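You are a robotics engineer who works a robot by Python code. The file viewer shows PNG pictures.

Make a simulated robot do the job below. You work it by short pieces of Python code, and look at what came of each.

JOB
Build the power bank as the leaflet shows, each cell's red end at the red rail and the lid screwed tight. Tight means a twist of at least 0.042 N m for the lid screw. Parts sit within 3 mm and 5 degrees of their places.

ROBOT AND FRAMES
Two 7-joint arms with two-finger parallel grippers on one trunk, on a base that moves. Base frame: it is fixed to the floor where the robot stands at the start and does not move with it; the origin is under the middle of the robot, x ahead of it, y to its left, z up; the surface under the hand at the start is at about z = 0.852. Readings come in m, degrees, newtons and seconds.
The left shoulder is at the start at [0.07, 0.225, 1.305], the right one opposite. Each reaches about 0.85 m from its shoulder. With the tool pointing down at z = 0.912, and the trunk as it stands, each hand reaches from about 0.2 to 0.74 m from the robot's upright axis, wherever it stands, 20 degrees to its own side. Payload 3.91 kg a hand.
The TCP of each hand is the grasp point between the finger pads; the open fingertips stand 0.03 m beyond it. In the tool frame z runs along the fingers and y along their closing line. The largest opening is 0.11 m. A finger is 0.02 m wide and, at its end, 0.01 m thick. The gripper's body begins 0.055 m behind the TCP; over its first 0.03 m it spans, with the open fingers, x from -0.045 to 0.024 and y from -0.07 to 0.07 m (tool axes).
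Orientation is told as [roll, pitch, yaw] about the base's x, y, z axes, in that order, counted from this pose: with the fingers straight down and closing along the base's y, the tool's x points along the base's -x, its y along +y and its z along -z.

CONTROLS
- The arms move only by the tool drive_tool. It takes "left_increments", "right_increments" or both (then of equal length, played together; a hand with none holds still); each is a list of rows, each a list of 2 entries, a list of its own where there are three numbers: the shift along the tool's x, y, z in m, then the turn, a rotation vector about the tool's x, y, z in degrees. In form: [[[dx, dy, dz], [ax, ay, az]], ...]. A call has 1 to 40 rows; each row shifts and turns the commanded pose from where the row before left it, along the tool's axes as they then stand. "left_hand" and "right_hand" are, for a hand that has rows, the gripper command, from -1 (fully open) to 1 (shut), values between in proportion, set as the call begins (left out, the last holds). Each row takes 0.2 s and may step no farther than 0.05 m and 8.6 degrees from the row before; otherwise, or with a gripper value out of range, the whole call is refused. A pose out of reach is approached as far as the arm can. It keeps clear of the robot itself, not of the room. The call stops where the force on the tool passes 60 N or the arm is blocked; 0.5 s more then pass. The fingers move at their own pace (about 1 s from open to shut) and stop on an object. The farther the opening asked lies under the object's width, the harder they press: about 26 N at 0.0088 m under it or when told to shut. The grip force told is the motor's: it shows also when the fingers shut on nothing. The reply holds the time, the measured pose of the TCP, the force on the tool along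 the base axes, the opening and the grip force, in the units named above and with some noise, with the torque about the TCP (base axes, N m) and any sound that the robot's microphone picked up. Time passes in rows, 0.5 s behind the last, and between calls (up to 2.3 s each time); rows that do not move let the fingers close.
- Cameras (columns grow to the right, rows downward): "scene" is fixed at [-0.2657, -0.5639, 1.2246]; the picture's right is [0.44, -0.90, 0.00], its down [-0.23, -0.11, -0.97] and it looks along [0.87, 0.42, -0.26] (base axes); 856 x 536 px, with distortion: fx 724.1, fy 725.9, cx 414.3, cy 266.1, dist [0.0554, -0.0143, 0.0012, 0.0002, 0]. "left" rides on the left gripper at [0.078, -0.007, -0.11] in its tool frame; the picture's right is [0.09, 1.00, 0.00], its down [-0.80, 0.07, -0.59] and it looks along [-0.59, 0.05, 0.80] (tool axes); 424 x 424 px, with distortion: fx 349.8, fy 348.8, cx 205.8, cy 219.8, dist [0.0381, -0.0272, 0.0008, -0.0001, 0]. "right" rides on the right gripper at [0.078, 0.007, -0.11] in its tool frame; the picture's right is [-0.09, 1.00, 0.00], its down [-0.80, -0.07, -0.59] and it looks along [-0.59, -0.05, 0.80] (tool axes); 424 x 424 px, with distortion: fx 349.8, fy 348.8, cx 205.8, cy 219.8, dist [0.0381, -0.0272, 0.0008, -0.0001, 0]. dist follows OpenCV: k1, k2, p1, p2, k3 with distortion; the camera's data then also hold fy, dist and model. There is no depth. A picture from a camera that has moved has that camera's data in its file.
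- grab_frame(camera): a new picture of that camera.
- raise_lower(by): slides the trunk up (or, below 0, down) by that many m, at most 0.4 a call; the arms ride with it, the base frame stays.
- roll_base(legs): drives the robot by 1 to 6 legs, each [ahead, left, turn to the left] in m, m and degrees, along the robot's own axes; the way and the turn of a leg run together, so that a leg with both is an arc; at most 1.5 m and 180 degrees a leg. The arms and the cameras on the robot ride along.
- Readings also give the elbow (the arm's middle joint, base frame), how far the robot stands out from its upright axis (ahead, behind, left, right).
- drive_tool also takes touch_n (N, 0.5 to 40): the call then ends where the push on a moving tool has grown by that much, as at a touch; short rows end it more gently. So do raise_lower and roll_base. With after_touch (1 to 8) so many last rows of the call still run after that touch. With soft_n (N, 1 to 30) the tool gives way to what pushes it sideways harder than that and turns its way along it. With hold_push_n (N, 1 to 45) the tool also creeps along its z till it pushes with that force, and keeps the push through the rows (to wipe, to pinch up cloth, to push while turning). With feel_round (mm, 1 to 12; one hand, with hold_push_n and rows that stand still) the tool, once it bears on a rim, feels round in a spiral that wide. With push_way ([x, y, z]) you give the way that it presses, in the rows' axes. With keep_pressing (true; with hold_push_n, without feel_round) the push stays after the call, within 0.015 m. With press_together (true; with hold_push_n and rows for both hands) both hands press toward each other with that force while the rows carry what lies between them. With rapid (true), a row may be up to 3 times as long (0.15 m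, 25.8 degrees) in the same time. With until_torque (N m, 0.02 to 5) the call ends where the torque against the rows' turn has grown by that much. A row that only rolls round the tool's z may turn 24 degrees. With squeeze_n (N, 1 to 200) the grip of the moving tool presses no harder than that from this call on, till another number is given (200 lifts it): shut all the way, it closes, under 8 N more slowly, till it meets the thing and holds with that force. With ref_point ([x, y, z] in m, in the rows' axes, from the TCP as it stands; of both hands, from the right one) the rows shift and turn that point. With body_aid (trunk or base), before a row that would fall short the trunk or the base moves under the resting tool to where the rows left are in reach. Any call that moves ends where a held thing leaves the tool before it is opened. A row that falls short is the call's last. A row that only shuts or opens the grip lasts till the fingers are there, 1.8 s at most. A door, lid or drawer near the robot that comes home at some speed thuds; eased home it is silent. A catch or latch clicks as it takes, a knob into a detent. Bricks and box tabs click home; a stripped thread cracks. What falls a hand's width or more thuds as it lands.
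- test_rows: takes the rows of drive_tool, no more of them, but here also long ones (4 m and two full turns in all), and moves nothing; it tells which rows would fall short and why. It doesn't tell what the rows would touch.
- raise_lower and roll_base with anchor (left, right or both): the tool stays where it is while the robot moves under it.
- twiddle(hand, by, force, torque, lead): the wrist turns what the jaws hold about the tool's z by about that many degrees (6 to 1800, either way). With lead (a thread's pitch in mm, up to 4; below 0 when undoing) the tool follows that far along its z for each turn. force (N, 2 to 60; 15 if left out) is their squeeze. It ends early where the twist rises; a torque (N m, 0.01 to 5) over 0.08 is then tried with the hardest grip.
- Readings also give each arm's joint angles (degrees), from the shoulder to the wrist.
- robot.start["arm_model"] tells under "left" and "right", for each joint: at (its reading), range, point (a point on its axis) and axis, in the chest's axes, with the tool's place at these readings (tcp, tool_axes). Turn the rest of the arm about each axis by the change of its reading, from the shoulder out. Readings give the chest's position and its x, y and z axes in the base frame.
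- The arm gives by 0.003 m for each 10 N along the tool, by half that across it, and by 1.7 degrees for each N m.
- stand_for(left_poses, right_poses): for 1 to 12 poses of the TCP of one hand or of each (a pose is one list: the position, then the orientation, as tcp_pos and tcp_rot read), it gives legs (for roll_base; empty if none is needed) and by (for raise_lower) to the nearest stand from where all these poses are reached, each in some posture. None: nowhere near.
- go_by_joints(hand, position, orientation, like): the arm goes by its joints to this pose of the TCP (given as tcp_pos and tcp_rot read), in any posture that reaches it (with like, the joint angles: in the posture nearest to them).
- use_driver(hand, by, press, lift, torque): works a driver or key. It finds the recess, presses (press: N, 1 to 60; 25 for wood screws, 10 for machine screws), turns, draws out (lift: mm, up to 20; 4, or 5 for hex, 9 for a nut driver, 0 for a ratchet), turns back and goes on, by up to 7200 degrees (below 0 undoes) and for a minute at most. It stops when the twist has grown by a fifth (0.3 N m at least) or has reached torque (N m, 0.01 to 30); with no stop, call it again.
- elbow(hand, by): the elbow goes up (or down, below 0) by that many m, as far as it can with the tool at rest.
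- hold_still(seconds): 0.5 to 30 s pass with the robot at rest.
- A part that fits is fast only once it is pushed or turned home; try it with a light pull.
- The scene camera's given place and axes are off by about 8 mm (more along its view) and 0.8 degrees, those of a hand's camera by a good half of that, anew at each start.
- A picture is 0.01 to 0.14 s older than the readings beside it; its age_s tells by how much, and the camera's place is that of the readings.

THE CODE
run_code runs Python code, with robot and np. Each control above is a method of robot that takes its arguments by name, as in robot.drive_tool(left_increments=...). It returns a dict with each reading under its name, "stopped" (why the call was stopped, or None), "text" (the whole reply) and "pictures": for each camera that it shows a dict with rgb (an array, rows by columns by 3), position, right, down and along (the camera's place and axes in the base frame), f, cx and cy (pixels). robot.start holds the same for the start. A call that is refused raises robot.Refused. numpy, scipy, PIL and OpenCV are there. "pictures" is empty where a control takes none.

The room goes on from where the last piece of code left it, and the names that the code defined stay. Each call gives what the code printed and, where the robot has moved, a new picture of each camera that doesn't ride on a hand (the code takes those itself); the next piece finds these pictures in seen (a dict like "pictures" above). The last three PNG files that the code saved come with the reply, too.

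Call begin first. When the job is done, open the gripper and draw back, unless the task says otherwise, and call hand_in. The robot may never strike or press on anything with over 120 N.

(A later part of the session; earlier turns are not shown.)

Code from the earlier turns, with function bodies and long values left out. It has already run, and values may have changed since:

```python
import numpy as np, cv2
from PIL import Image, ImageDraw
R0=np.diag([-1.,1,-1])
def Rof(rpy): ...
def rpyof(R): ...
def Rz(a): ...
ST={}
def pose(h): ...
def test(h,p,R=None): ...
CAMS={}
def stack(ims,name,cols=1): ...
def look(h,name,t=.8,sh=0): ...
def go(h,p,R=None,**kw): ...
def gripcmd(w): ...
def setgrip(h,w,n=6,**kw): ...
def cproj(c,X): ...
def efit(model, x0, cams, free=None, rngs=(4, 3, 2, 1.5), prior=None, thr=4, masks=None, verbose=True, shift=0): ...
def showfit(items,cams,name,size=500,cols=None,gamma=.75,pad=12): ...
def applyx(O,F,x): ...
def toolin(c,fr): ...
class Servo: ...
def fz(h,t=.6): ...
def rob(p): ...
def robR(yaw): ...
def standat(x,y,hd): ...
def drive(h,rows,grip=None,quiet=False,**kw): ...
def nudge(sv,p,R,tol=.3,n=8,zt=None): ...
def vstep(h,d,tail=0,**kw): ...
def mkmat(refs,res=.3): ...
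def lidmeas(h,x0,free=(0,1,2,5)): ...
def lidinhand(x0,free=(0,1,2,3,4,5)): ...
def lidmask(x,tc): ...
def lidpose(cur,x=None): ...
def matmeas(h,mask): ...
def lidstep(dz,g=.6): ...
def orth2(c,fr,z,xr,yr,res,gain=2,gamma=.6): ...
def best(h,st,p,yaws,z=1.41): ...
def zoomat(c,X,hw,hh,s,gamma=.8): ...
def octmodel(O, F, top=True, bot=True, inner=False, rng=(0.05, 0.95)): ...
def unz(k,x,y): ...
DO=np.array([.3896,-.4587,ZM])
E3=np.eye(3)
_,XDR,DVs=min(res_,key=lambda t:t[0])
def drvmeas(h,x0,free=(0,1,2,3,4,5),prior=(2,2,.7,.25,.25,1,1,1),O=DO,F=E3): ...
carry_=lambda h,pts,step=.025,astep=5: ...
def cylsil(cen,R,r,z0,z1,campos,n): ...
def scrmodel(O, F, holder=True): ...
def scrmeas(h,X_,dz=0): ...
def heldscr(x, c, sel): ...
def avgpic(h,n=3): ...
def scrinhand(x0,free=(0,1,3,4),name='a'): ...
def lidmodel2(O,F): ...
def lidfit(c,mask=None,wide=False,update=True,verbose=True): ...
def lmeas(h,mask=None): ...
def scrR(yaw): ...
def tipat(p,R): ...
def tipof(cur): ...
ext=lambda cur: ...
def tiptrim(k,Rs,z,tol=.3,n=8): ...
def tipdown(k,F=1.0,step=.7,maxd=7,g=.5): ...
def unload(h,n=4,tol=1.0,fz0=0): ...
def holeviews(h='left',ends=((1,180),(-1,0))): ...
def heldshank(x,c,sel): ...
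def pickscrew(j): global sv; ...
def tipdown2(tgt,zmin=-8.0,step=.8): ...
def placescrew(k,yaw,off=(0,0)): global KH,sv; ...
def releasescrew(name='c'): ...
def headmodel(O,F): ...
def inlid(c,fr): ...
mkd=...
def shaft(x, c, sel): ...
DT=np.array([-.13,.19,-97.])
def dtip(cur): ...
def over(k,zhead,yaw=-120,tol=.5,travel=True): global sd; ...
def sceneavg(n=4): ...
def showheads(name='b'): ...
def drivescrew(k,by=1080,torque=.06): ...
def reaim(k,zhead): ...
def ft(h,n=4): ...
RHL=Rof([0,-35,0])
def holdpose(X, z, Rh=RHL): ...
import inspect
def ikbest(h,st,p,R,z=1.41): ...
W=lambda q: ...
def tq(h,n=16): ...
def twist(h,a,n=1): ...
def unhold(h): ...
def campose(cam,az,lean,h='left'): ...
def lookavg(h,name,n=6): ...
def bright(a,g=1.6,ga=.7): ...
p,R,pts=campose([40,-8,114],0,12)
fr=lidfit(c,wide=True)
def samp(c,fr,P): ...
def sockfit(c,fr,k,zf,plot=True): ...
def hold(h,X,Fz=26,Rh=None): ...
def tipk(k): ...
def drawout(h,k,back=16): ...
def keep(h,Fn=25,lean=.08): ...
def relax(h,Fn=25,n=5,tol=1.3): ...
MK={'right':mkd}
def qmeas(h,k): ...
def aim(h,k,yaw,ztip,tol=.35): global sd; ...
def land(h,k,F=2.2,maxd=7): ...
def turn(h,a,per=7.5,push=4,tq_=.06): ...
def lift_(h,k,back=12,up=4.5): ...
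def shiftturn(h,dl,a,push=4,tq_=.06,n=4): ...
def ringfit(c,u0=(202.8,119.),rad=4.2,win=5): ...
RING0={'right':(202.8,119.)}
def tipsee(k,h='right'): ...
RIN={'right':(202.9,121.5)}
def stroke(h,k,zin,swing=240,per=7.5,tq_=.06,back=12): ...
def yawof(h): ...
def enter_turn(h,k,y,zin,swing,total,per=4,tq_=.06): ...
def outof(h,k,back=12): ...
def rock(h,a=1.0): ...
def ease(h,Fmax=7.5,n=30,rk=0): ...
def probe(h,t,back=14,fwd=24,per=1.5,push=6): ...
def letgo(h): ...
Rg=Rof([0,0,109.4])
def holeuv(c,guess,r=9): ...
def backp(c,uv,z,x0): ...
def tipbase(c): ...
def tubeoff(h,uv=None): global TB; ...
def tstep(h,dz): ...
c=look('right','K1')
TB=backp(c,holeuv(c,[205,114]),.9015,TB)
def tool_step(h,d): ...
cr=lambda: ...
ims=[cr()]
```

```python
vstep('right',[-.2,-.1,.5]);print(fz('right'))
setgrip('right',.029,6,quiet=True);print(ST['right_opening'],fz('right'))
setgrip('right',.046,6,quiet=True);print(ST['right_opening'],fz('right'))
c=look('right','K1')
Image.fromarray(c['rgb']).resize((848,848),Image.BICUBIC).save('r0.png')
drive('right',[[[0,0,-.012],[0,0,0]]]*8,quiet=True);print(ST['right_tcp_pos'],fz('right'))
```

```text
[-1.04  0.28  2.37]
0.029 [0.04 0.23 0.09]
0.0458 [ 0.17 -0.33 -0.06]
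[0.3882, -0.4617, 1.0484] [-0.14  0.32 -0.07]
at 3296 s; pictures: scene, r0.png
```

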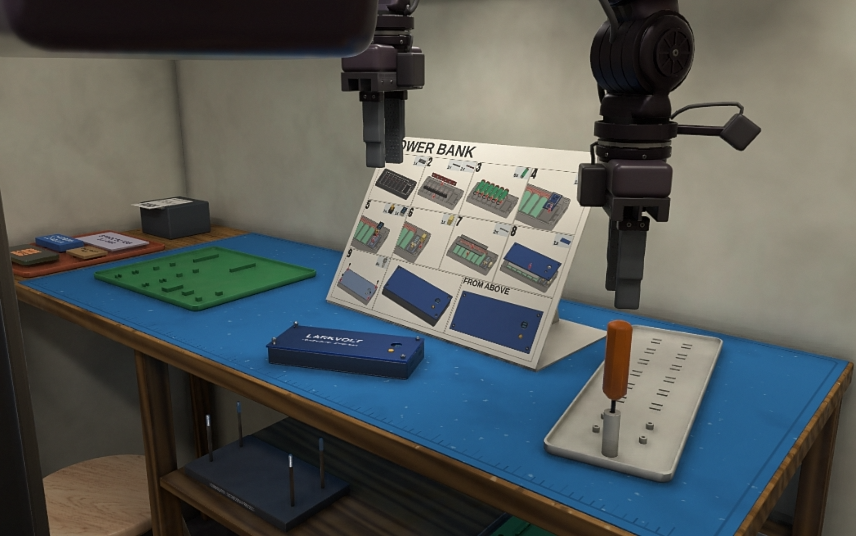

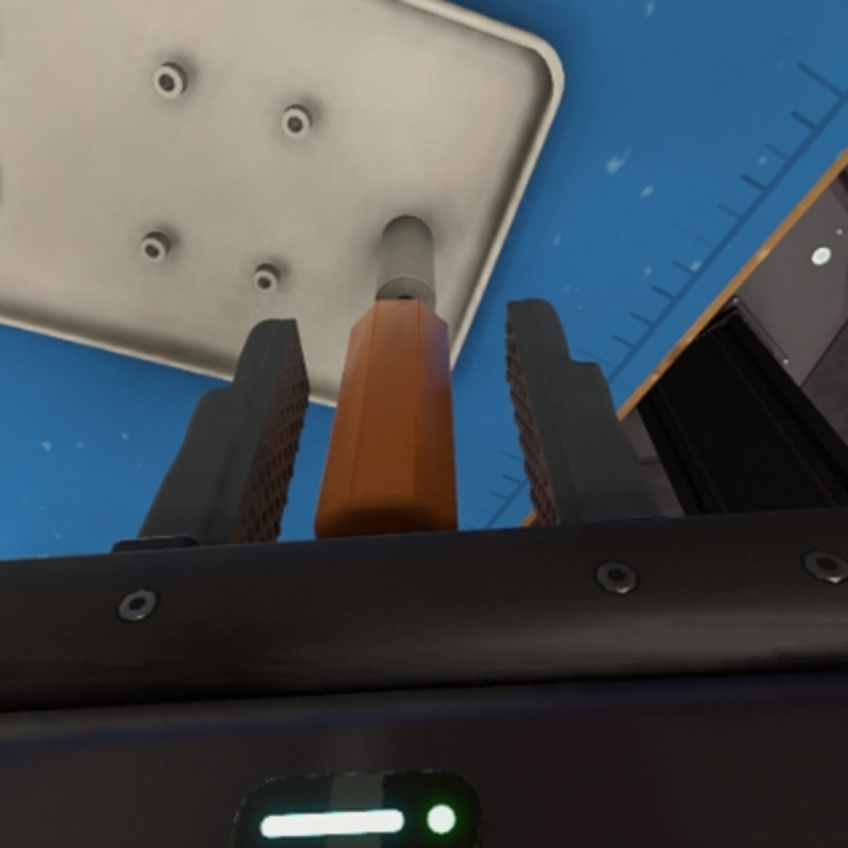

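```python
go('right',np.array([.388,-.462,1.13]),Rg,quiet=True,step=.025)
go('right',rob([.34,-.27,1.14]),robR(90),quiet=True,step=.025,astep=7)
print(best('left',ST['robot x, y, heading'],[.389,-.46,.953],[-160,-70,20]))
setgrip('left',.05,6,quiet=True,squeeze_n=200)
vs=[]
for nm,yw in(('DL1',-160.6),('DL2',-70.6)):
    R_=Rof([0,0,yw]);p_=np.array([.389,-.46,1.045])+Rz(yw)@np.array([.03,0,0])
    go('left',p_+[0,0,.03],R_,quiet=True,step=.025,astep=6);go('left',p_,R_,quiet=True,step=.015)
    vs.append(lookavg('left',nm,3));print(ST['left_joint angles'])
stack([Image.fromarray(x['rgb']).resize((848,848),Image.BICUBIC) for x in vs],'b',2)
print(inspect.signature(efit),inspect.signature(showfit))
```

```text
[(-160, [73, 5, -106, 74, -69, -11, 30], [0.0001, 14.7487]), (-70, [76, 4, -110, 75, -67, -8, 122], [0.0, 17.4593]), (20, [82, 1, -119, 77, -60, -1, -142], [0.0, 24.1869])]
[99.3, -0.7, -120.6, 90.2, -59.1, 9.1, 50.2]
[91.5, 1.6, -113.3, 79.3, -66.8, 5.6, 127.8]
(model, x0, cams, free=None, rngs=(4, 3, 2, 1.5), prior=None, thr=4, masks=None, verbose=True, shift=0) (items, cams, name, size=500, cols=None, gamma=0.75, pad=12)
at 3313 s; pictures: scene, b.png
```

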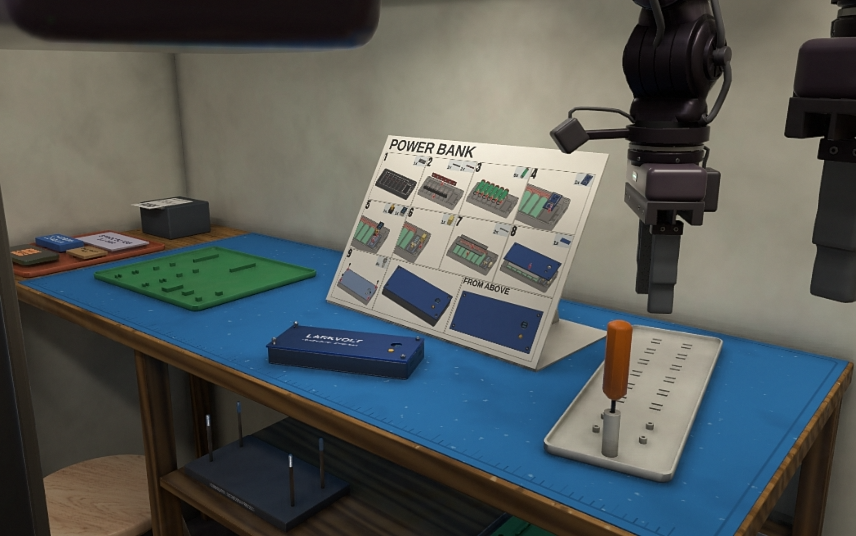

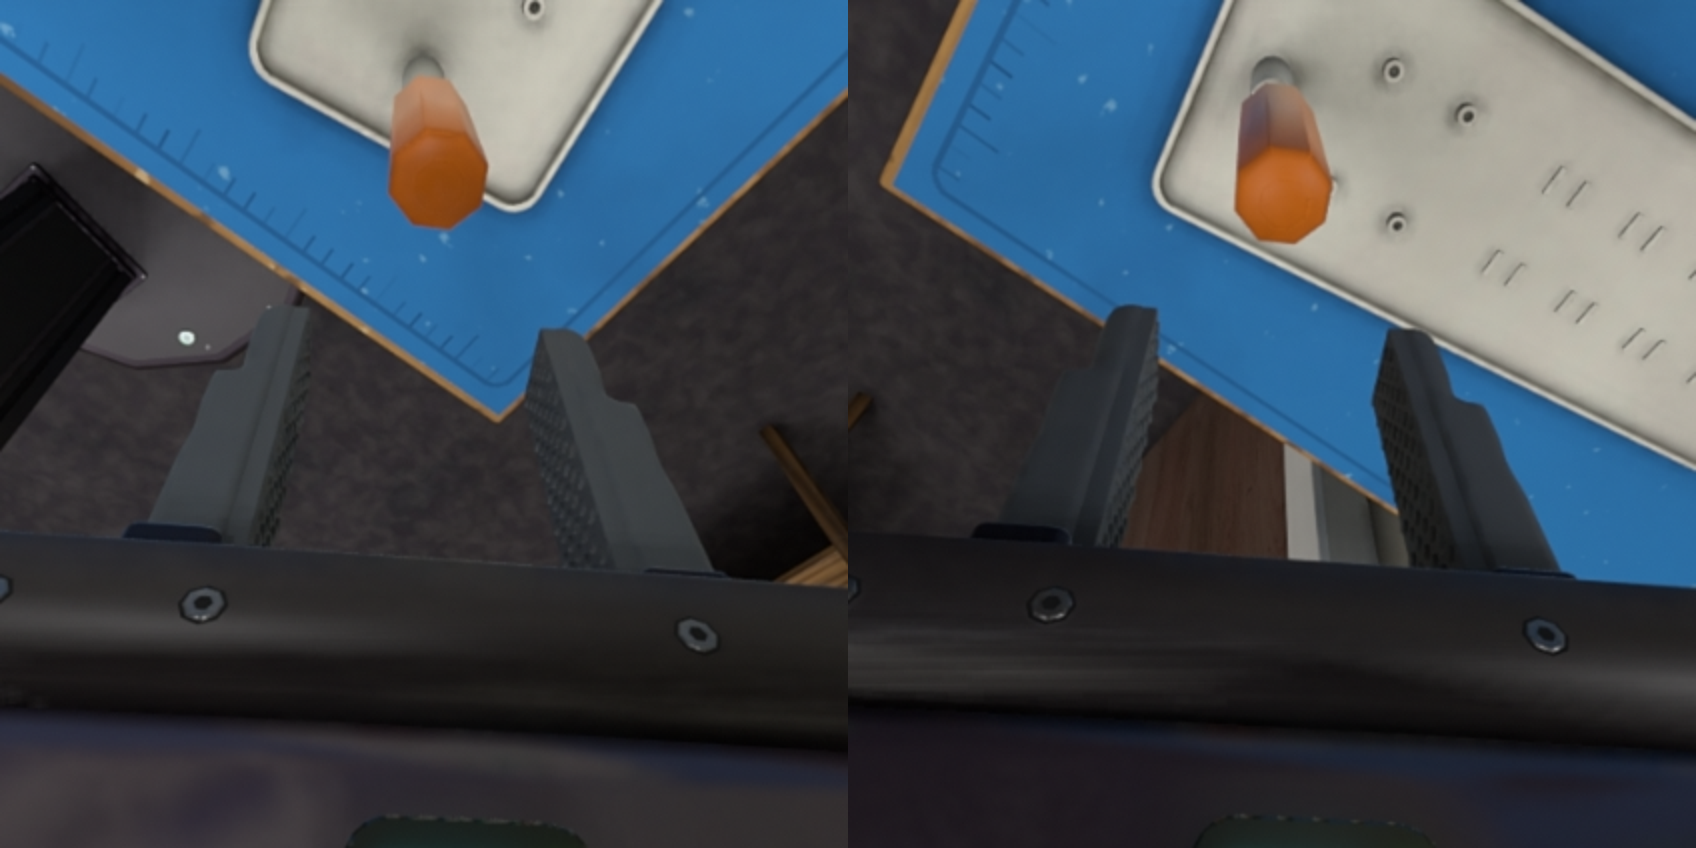

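```python
m=octmodel(DO,E3);x0=XDR.copy();x0[:2]=[1,-1.5];x0[3:5]=0
x=efit(m,x0,vs,free=(0,1,2,3,4,5),rngs=(10,7,5,3,2,1.5),prior=(5,5,2,2,2,8,1,1),thr=8);print(x.round(2))
for v in vs: print(efit(m,x,[v],free=(0,1,2,3,4,5),rngs=(3,2,1.5),prior=(2,2,.7,.5,.5,3,1,1),thr=8,verbose=False).round(2),efit.n,efit.med)
showfit([(m,x)],vs,'b',size=800)
XD2=x.copy()
```

```text
efit [  2.17  -2.16 139.81   1.73   0.46  20.32  11.91  67.33] n 172 med px 0.29
[  2.17  -2.16 139.81   1.73   0.46  20.32  11.91  67.33]
[  1.36  -2.61 137.51   0.77   1.07  17.86  11.91  67.33] 88 0.09052194026267224
[  1.92  -0.97 138.02   0.52   0.75  17.47  11.91  67.33] 87 0.075833821219838
at 3313 s; pictures: b.png
```

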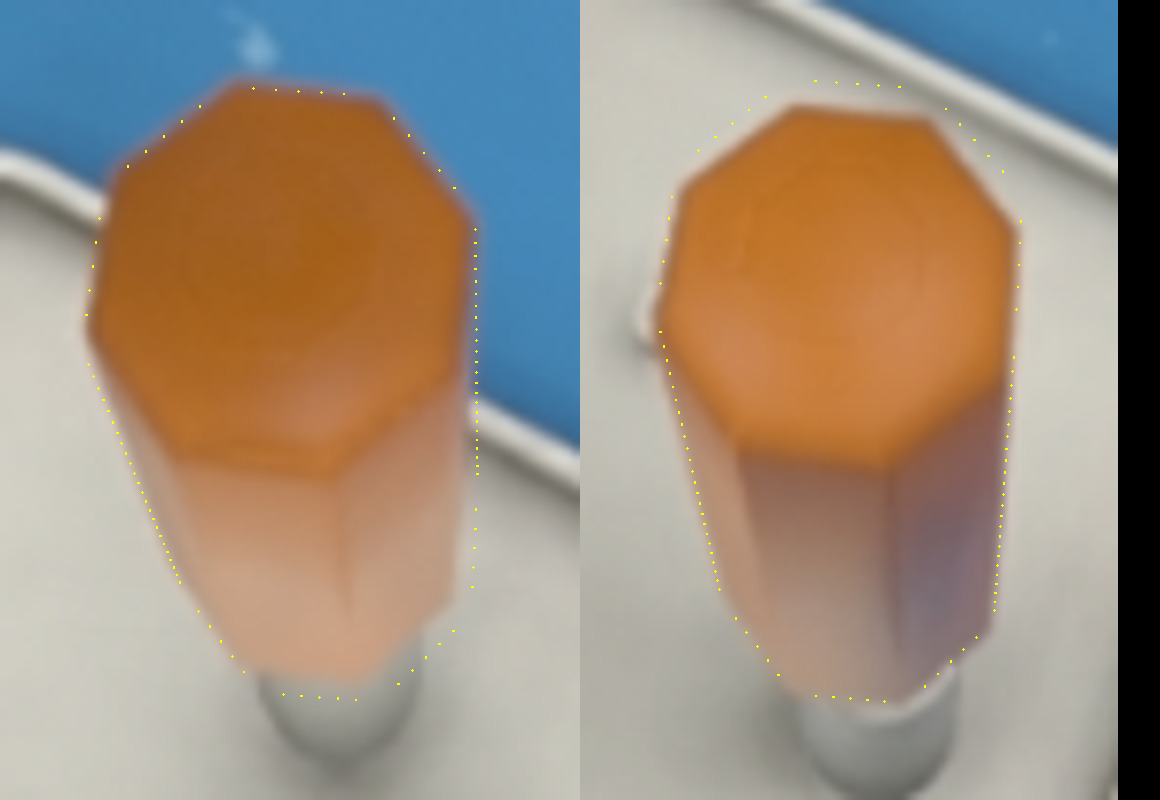

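```python
XD2=np.array([1.9,-1.0,137.8,.6,.9,17.6,11.91,67.33])
dm=drvmeas('left',XD2,prior=(2,2,.7,.3,.3,1,1,1));sv=Servo('left',dm);sv.see()
Rd=Rof([0,0,-90])
sv.to(np.array([0,0,48.]),Rd,step=10);sv.see();sv.to(np.array([0,0,44.]),Rd);sv.see()
print(np.round(sv.cur[0],2))
assert np.abs(sv.cur[0][:2]).max()<1.5
ims=[Image.fromarray(dm.c['rgb']).resize((600,600),Image.BICUBIC)]
for z in(15,-10):
    sv.to(np.array([0,0,z*1.]),Rd,step=8);sv.see();ims.append(Image.fromarray(dm.c['rgb']).resize((600,600),Image.BICUBIC))
stack(ims,'b',3)
```

```text
drv [  2.    -1.15 137.5    0.59   0.79  17.05] n 88 med 0.07 F [0.1, -0.08, -0.34] seen [ -0.28 -27.46  55.75] [  0.56  -0.86 -87.94] est [ -0.28 -27.46  55.75] [  0.56  -0.86 -87.94]
  drv [  2.51  -1.96 137.29   0.61   0.85  17.24] n 86 med 0.06 F [-0.11, 0.11, 0.12] seen [-0.09 -0.14 48.24] [  0.05  -0.25 -89.96] est [-0.05 -0.07 48.12] [  0.03  -0.13 -89.98]
  drv [  1.81  -2.17 137.05   0.67   0.87  17.35] n 86 med 0.08 F [0.04, 0.19, -0.12] seen [-0.33  0.26 44.64] [  0.05  -0.32 -90.03] est [-0.11  0.09 44.21] [  0.02  -0.11 -90.01]
[-0.33  0.26 44.64]
  drv [  2.32  -2.07 136.57   0.52   0.86  17.37] n 86 med 0.09 F [0.13, -0.06, -0.27] seen [ 0.54  0.3  14.9 ] [  0.03   0.31 -89.99] est [ 0.13  0.08 14.98] [  0.01   0.08 -90.  ]
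  drv [  1.54  -1.54 137.75   0.64   0.89  17.82] n 85 med 0.1 F [0.27, 0.15, 0.16] seen [ -0.33   0.54 -11.3 ] [  0.05   0.25 -90.42] est [ -0.07   0.11 -10.26] [  0.01   0.05 -90.08]
at 3321 s; pictures: scene, b.png
```

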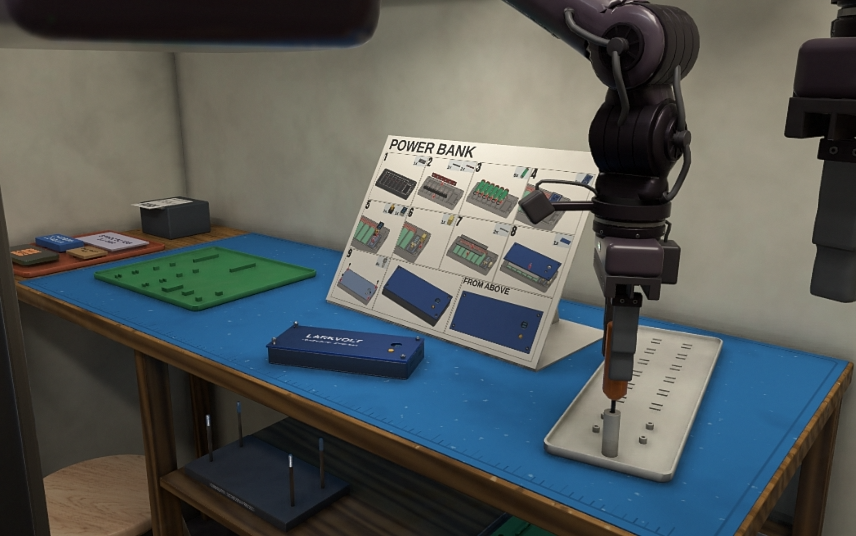

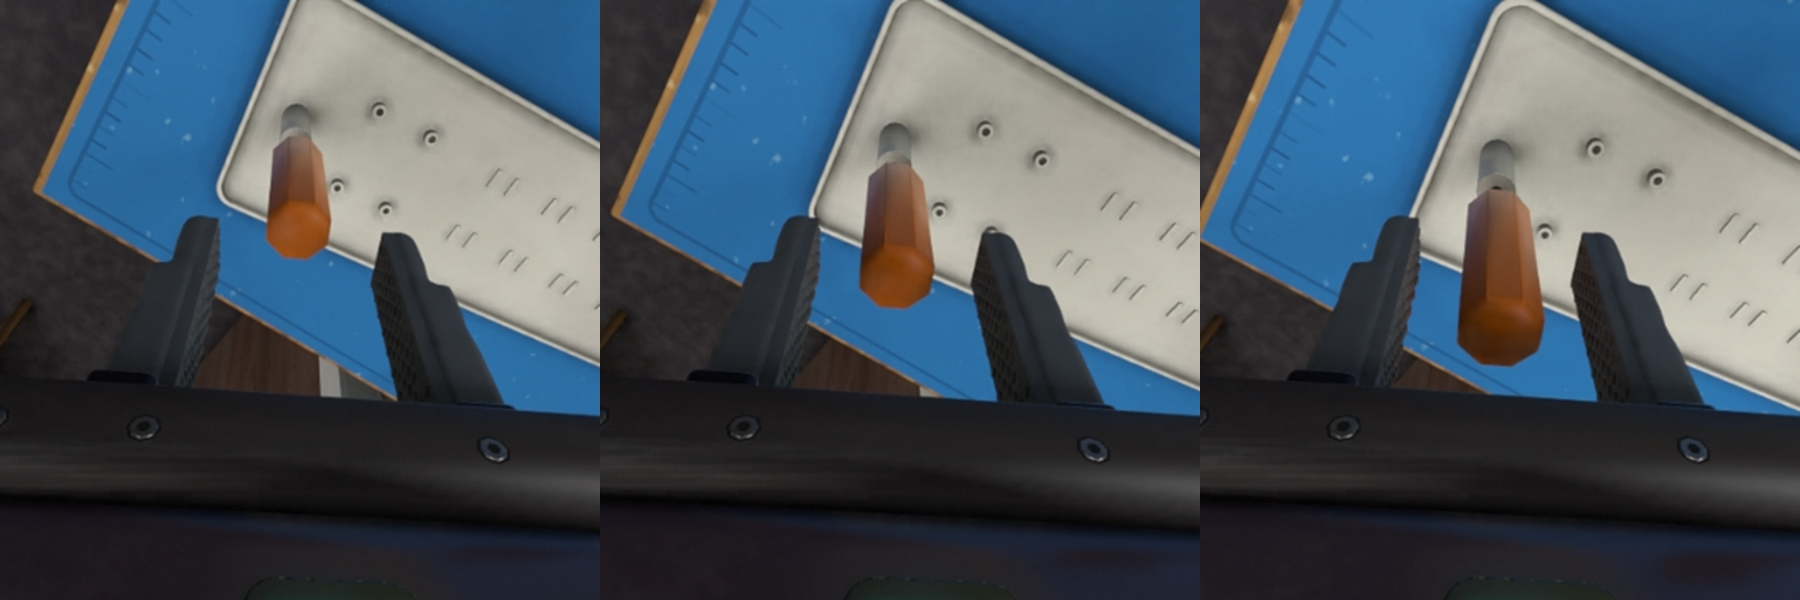

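```python
XD3=np.array([1.9,-1.9,137.2,.6,.87,17.5,11.91,67.33])
def dm2():
    c=look('left','K1');m=octmodel(DO,E3,top=False,rng=(.35,.95))
    x=efit(m,XD3,[c],free=(0,1,2,3,4,5),rngs=(5,3,2,1.5),prior=(2,2,.6,.12,.12,.5,1,1),verbose=False,thr=8)
    print('  drv',x[:6].round(2),'n',efit.n,'med',round(efit.med,2),'F',ST['left_mean force'],end=' ');dm2.x=x;dm2.m=m
    return toolin(c,applyx(DO,E3,x))
sv.to(np.array([0,0,-36.]),Rd,step=8)
sv=Servo('left',dm2);sv.see()
setgrip('left',.032,5,quiet=True)
sv.see();print(nudge(sv,np.array([0,0,-36.5]),Rd,tol=.3,n=5));print(sv.cur[0],rpyof(sv.cur[1]))
showfit([(dm2.m,dm2.x)],[CAMS['K1']],'b',size=800)
```

```text
drv [  1.49  -1.31 137.54   0.6    0.88  17.54] n 63 med 0.1 F [0.25, -0.06, 0.01] seen [  0.02  -0.04 -36.27] [  0.04   0.23 -90.17] est [  0.02  -0.04 -36.27] [  0.04   0.23 -90.17]
  drv [  2.47  -1.87 137.53   0.59   0.84  17.54] n 51 med 0.07 F [-0.24, 0.27, -0.01] seen [ -0.35   0.68 -36.76] [  0.11  -0.11 -90.23] est [ -0.16   0.32 -36.51] [  0.08   0.06 -90.2 ]
  drv [  1.85  -1.31 137.55   0.6    0.89  17.51] n 63 med 0.1 F [0.12, 0.26, -0.1] seen [  0.58   0.17 -36.54] [  0.11  -0.13 -90.23] est [  0.19   0.06 -36.51] [  0.04  -0.04 -90.08]
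  drv [  1.13  -1.3  137.75   0.59   0.85  17.59] n 53 med 0.08 F [-0.36, 0.05, -0.28] seen [ -0.26   0.37 -35.76] [  0.1   -0.12 -90.27] est [ -0.07   0.09 -36.32] [  0.03  -0.03 -90.07]
  drv [  1.09  -1.31 137.76   0.58   0.84  17.6 ] n 54 med 0.08 F [-0.03, -0.15, 0.04] seen [ -0.22   0.36 -35.77] [  0.1   -0.12 -90.26] est [ -0.04   0.07 -36.35] [  0.02  -0.02 -90.05]
  drv [  1.84  -1.42 137.53   0.6    0.87  17.57] n 61 med 0.07 F [-0.21, 0.1, 0.35] seen [  0.29   0.21 -36.48] [  0.12  -0.13 -90.23] est [  0.06   0.04 -36.5 ] [  0.02  -0.03 -90.05]
True
[  0.2852   0.2086 -36.4782] [  0.1231  -0.132  -90.2346]
at 3331 s; pictures: scene, b.png
```

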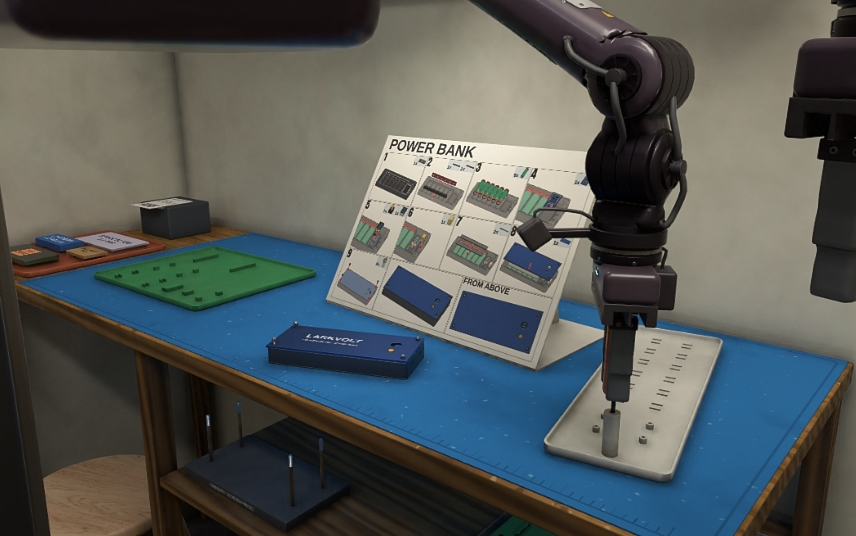

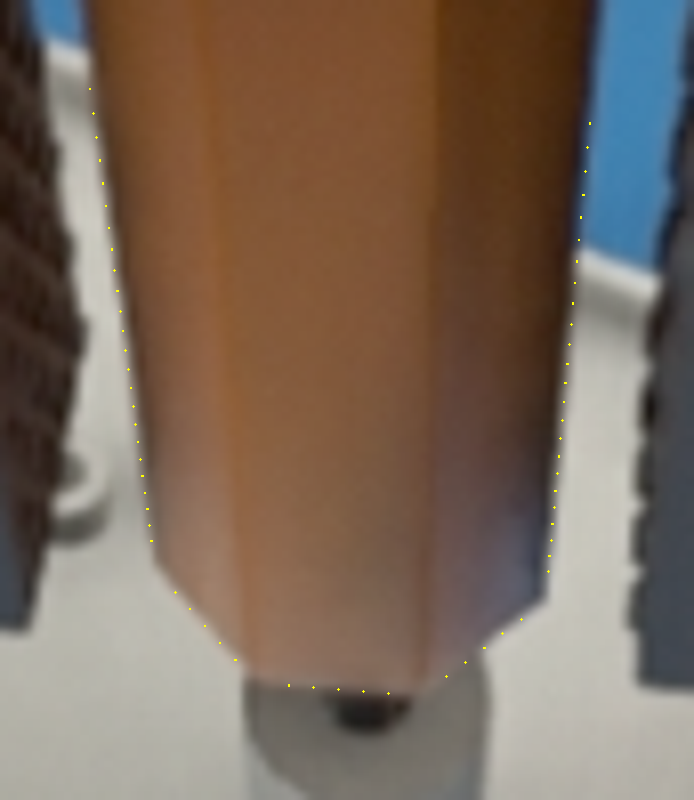

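```python
setgrip('left',None,10,quiet=True,squeeze_n=6);print(ST['left_opening'],ST['left_grip_force'],fz('left'))
setgrip('left',None,8,quiet=True,squeeze_n=200);print(ST['left_opening'],ST['left_grip_force'],fz('left'))
DGL=pose('left');print(DGL[0],rpyof(DGL[1]))
cg=lookavg('left','DGL0',3)
for i in range(12):
    tool_step('left',[0,0,-3 if i<3 else -6]);f=fz('left',.5);print(f.round(1),end=' ')
    if f[2]<-2.5: print('pull');break
    if np.hypot(*f[:2])>.7: vstep('left',np.r_[np.clip(f[:2]*.3,-.4,.4),0])
c=lookavg('left','DGL1',4);print(ST['left_tcp_pos'])
stack([Image.fromarray(x['rgb']).resize((848,848),Image.BICUBIC) for x in(cg,c)],'b',2)
```

```text
0.0234 7.4 [-0.23  0.77  2.46]
0.0231 24.7 [-2.03  0.29  2.12]
[ 0.3927 -0.4619  0.9529] [ -1.3   0.7 -72.4]
[-0.6  0.8 -0.5] [ 0.7 -0.1  0.1] [ 0.9 -0.2 -0.9] [ 0.4  1.3 -0.6] [0.1 0.1 0.1] [-0.4  0.4 -0.7] [ 0.1 -0.3 -0.4] [ 0.2  0.1 -0.5] [ 0.2 -0.  -0.5] [ 0.1  0.1 -0.6] [ 0.1 -0.1 -0.2] [-0.   0.3 -0.3] [0.3932, -0.4601, 1.0149]
at 3353 s; pictures: scene, b.png
```

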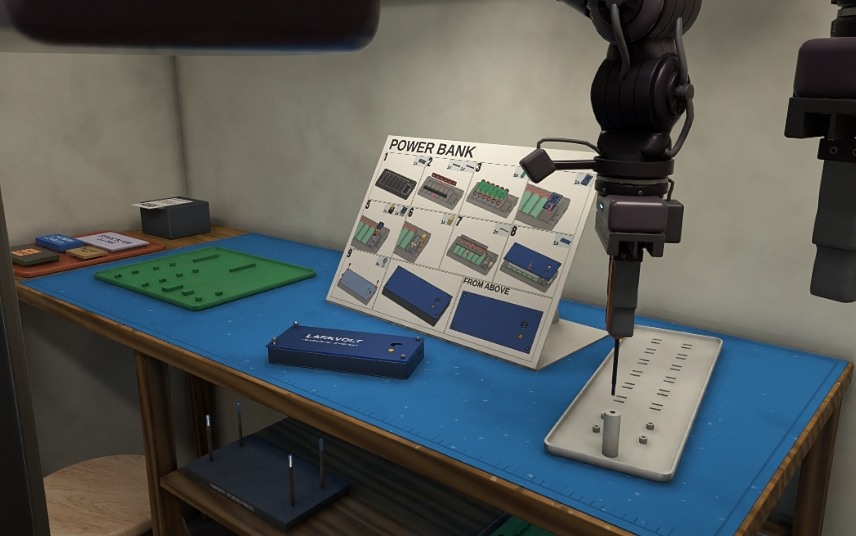

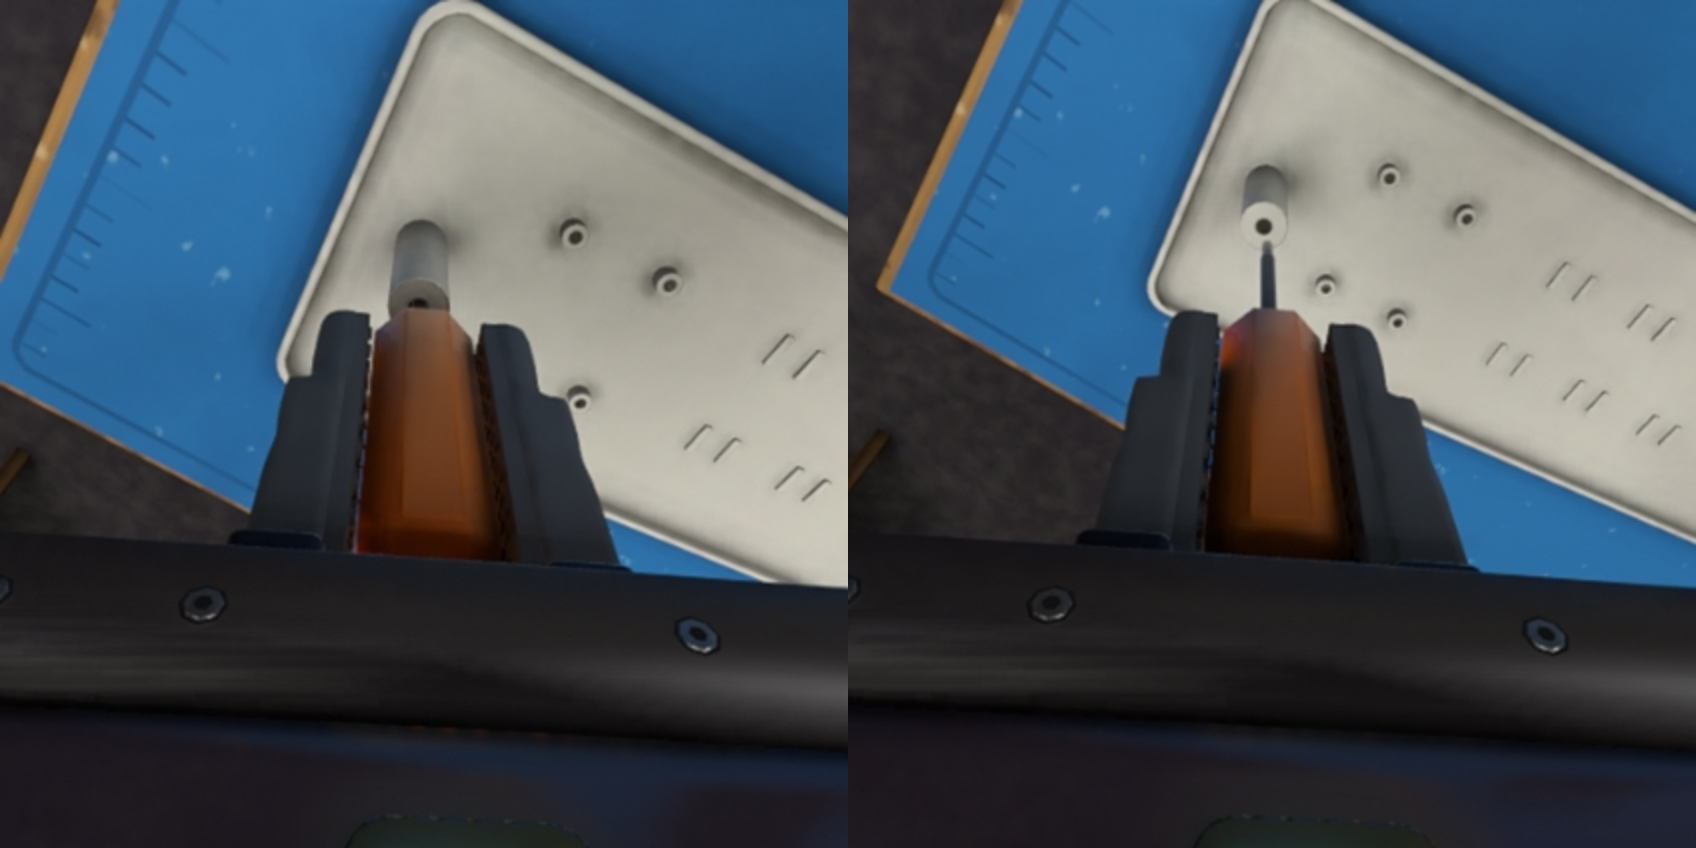

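```python
DTR=DT.copy()
def toolpt(c,v):
    t,R=toolin(c,[np.zeros(3),E3]);return (t+R@np.array(v,float))/1000
cR=CAMS['T1'];cL=CAMS['DGL1']
from PIL import ImageDraw
ims=[]
for c,d in((cR,DTR),(cL,np.array([0,0,-97.]))):
    u=cproj(c,toolpt(c,R0@d))[0];u2=cproj(c,toolpt(c,R0@d*.55))[0];print(u,u2)
    lo=np.round(u-[20,12]).astype(int);I=Image.fromarray(c['rgb']).crop((*lo,*(lo+[40,50]))).resize((720,900),Image.BICUBIC);D=ImageDraw.Draw(I)
    for f_ in(1,98.3/97,86/97,.55):
        q=(cproj(c,toolpt(c,R0@d*f_))[0]-lo+.5)*18;D.ellipse((q[0]-4,q[1]-4,q[0]+4,q[1]+4),fill='yellow')
    ims.append(I)
stack(ims,'b',2)
```

```text
[203.1429 120.1902] [202.2765 151.1749]
[208.9776 122.7708] [209.5402 154.74  ]
at 3353 s; pictures: b.png
```

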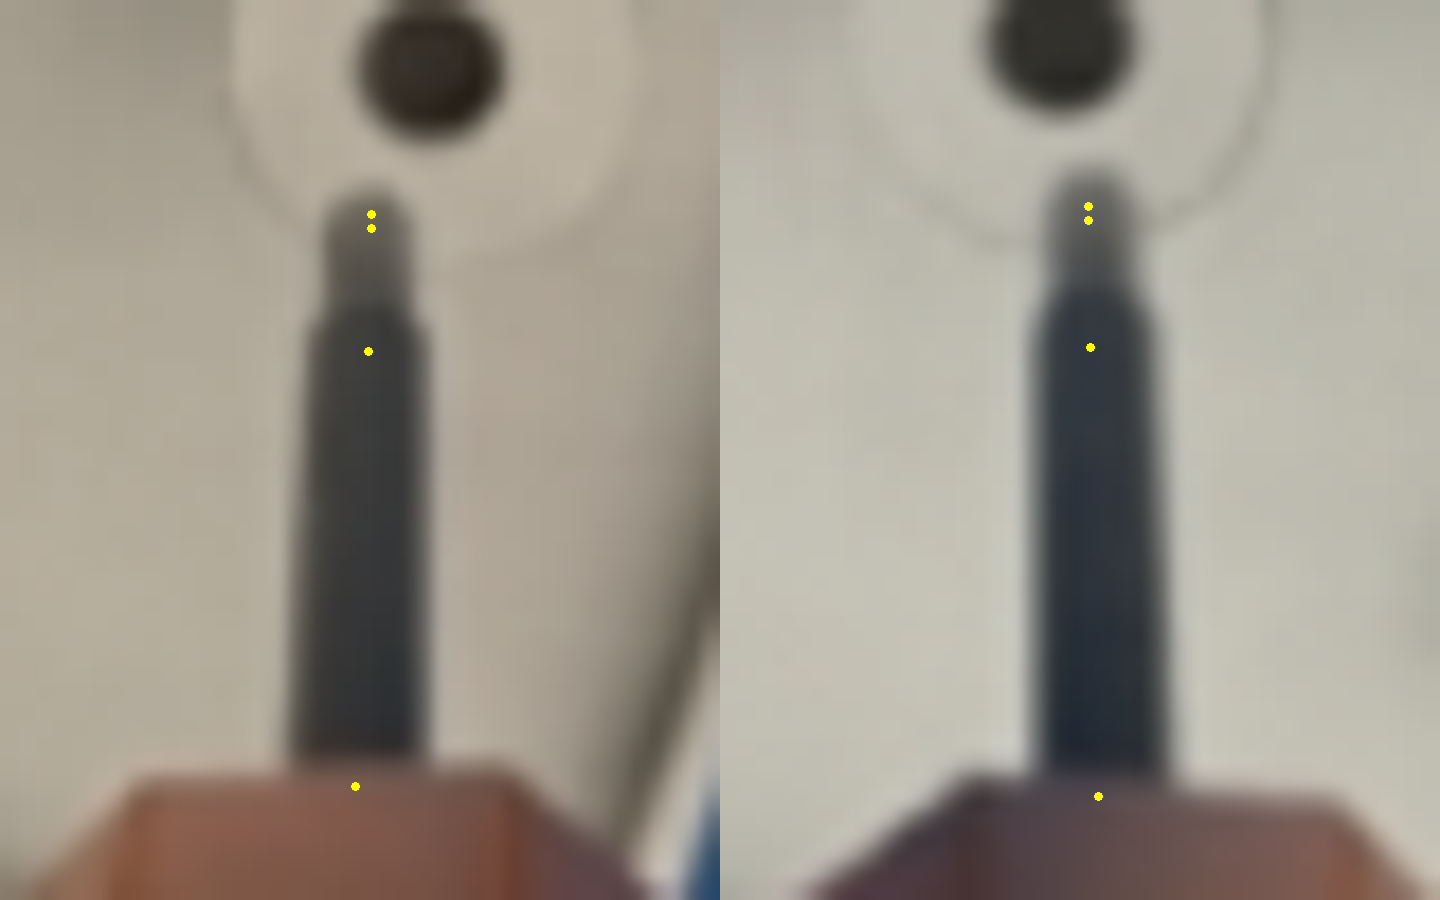

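```python
DTL=np.array([-.5,.1,-97.]);DT=DTL.copy()
from scipy.ndimage import binary_dilation
mkl=binary_dilation(np.roll(mkd,(3,7),(0,1)),iterations=3);MK['left']=mkl;RIN['left']=(209.0,123.1);RING0['left']=(208.9,121.)
p_,R_=pose('left');go('left',p_+[0,0,.10],R_,quiet=True,step=.02)
go('left',rob([.40,.15,1.13]),robR(-90),quiet=True,step=.025,astep=6)
go('right',rob([.38,-.2,1.14]),robR(90),quiet=True,step=.025,astep=6,grip=gripcmd(.036))
print(ST['left_joint angles'],ST['right_joint angles'])
standat(.02,-.17,10)
RHR=Rz(180)@RHL
p,R=holdpose(-12,0,RHR);print(p,rpyof(R),ikbest('right',ST['robot x, y, heading'],p,R))
a=CAMS['DGL1']['rgb'].copy();a[mkl]//=2;Image.fromarray(a).resize((848,848)).save('l0.png')
```

```text
[114.7, 37.7, -123.5, 120.6, -65.2, 7.9, 78.9] [112.8, 50.9, -119.0, 125.9, -73.0, 4.9, 72.2]
[0.018, -0.1716, 9.5] None [0.3875, 0.044, 1.1311] [0.4285, -0.3039, 1.1407]
[ 0.4912 -0.0896  0.9068] [  0.     -35.      99.3062] ([50, 25, -82, 70, -46, 0, 31], [0.0, 37.6419])
at 3361 s; pictures: scene, l0.png
```

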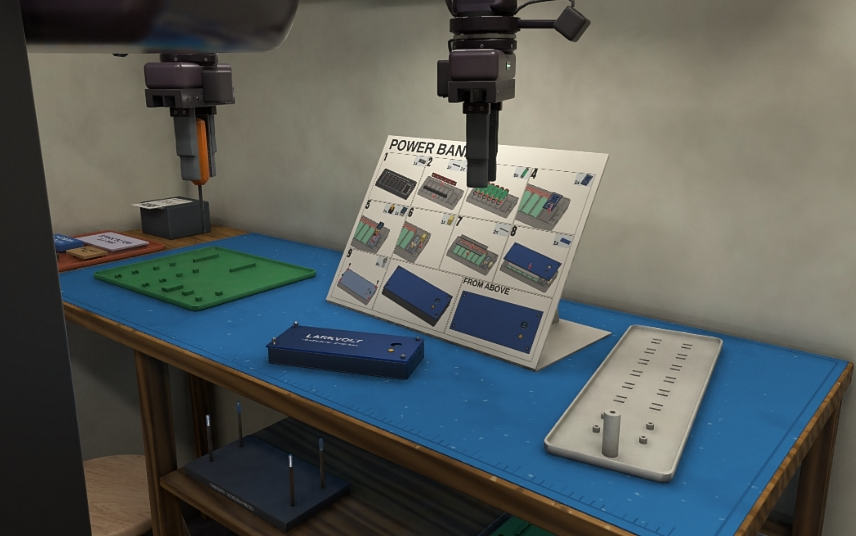

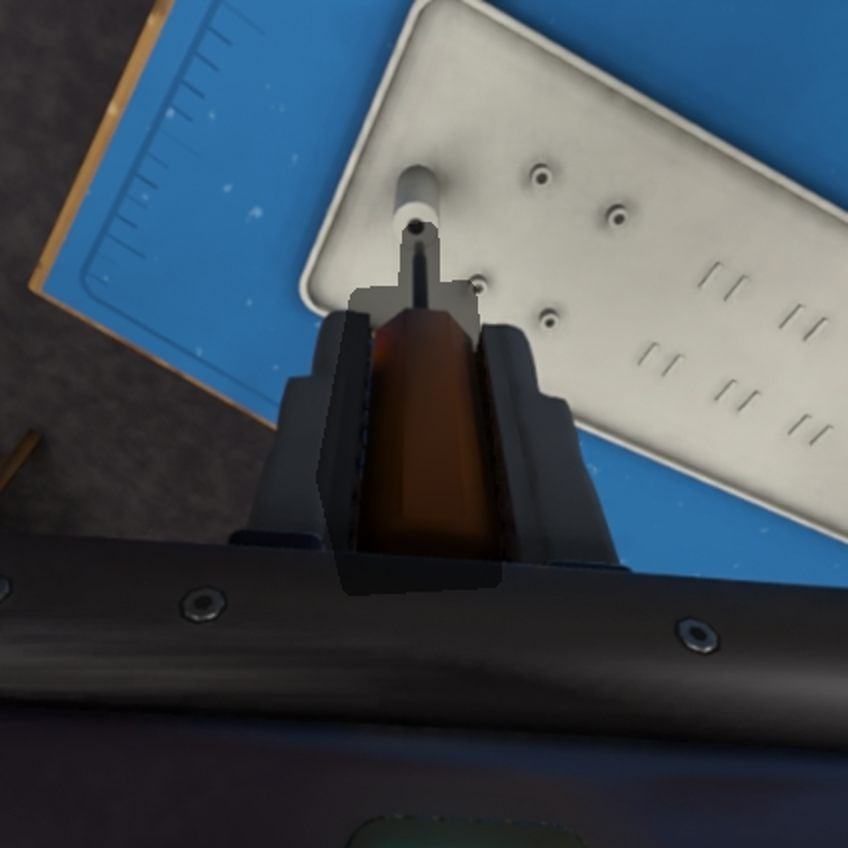

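```python
go('left',rob([.33,.42,1.15]),robR(-90),quiet=True,step=.025)
p,R,pts=campose([-40,-4,116],180,12,'right');print(pts,test('right',p+[0,0,.08],R))
go('right',W([40,-20,170]),R,quiet=True,step=.025,astep=5)
c=look('right','K1');fr=lidfit(c,wide=True);print()
p,R,pts=campose([-40,-4,116],180,12,'right')
go('right',p+[0,0,.07],R,quiet=True,step=.02,astep=5)
go('right',p,R,quiet=True,step=.012)
c=lookavg('right','V3');print(ST['right_mean force'])
Image.fromarray(c['rgb']).resize((848,848),Image.BICUBIC).save('l0.png')
fr=lidfit(c,wide=True)
stack([Image.fromarray(np.clip(sockfit(c,fr,k,4.8)*1.2,0,255).astype(np.uint8)).convert('RGB').resize((800,800)) for k in(0,2)],'b',2)
print(toolin(c,fr)[0],fr[1].T@(np.array(c['position'])-fr[0])*1000)
```

```text
Traceback (most recent call last):
  File "code291", line 2, in <module>
    go('left',rob([.33,.42,1.15]),robR(-90),quiet=True,step=.025)
    ~~^^^^^^^^^^^^^^^^^^^^^^^^^^^^^^^^^^^^^^^^^^^^^^^^^^^^^^^^^^^
  File "code24", line 4, in go
    if 'every' not in t: raise RuntimeError(t)
                         ^^^^^^^^^^^^^^^^^^^^^
RuntimeError: left hand would fall short: row 6, 7 (row 6: joint 3, 5 at its end (1 is at the shoulder); short by 0.017 m and 0.0 degrees; another posture of the arm reaches the last pose; with body_aid the robot looks for a place from which the rows are in reach)
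at 3361 s; pictures: scene
```

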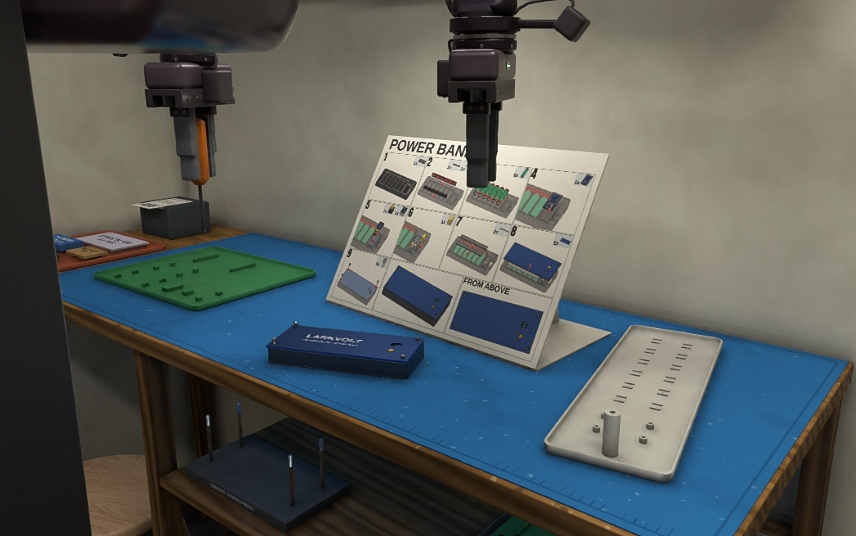

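```python
go('left',rob([.42,.42,1.12]),robR(-90),quiet=True,step=.025)
p,R,pts=campose([-40,-4,116],180,12,'right');print(pts,test('right',p+[0,0,.08],R))
go('right',W([40,-20,170]),R,quiet=True,step=.025,astep=5)
c=look('right','K1');fr=lidfit(c,wide=True);print()
p,R,pts=campose([-40,-4,116],180,12,'right')
go('right',p+[0,0,.07],R,quiet=True,step=.02,astep=5)
go('right',p,R,quiet=True,step=.012)
c=lookavg('right','V3');print(ST['right_mean force'])
Image.fromarray(c['rgb']).resize((848,848),Image.BICUBIC).save('l0.png')
fr=lidfit(c,wide=True)
stack([Image.fromarray(np.clip(sockfit(c,fr,k,4.8)*1.2,0,255).astype(np.uint8)).convert('RGB').resize((800,800)) for k in(0,2)],'b',2)
print(toolin(c,fr)[0],fr[1].T@(np.array(c['position'])-fr[0])*1000)
```

```text
{'cam': array([-40.,  -4., 116.]), 'tipL': array([-136.,   31.,   -7.]), 'tipR': array([-136.,  -25.,   -7.]), 'bodyL': array([-104.,   73.,   73.]), 'bodyR': array([-104.,  -67.,   73.])} every row is in reach
  lid [ 2.9  2.6 24.3] n 159 med 0.13 
[0.06, -0.34, -0.3]
  lid [ 2.7  2.4 25. ] n 82 med 0.2 [-138.5036    3.5659   24.064 ] [-37.5244  -6.3248 119.3425]
at 3373 s; pictures: scene, l0.png, b.png
```

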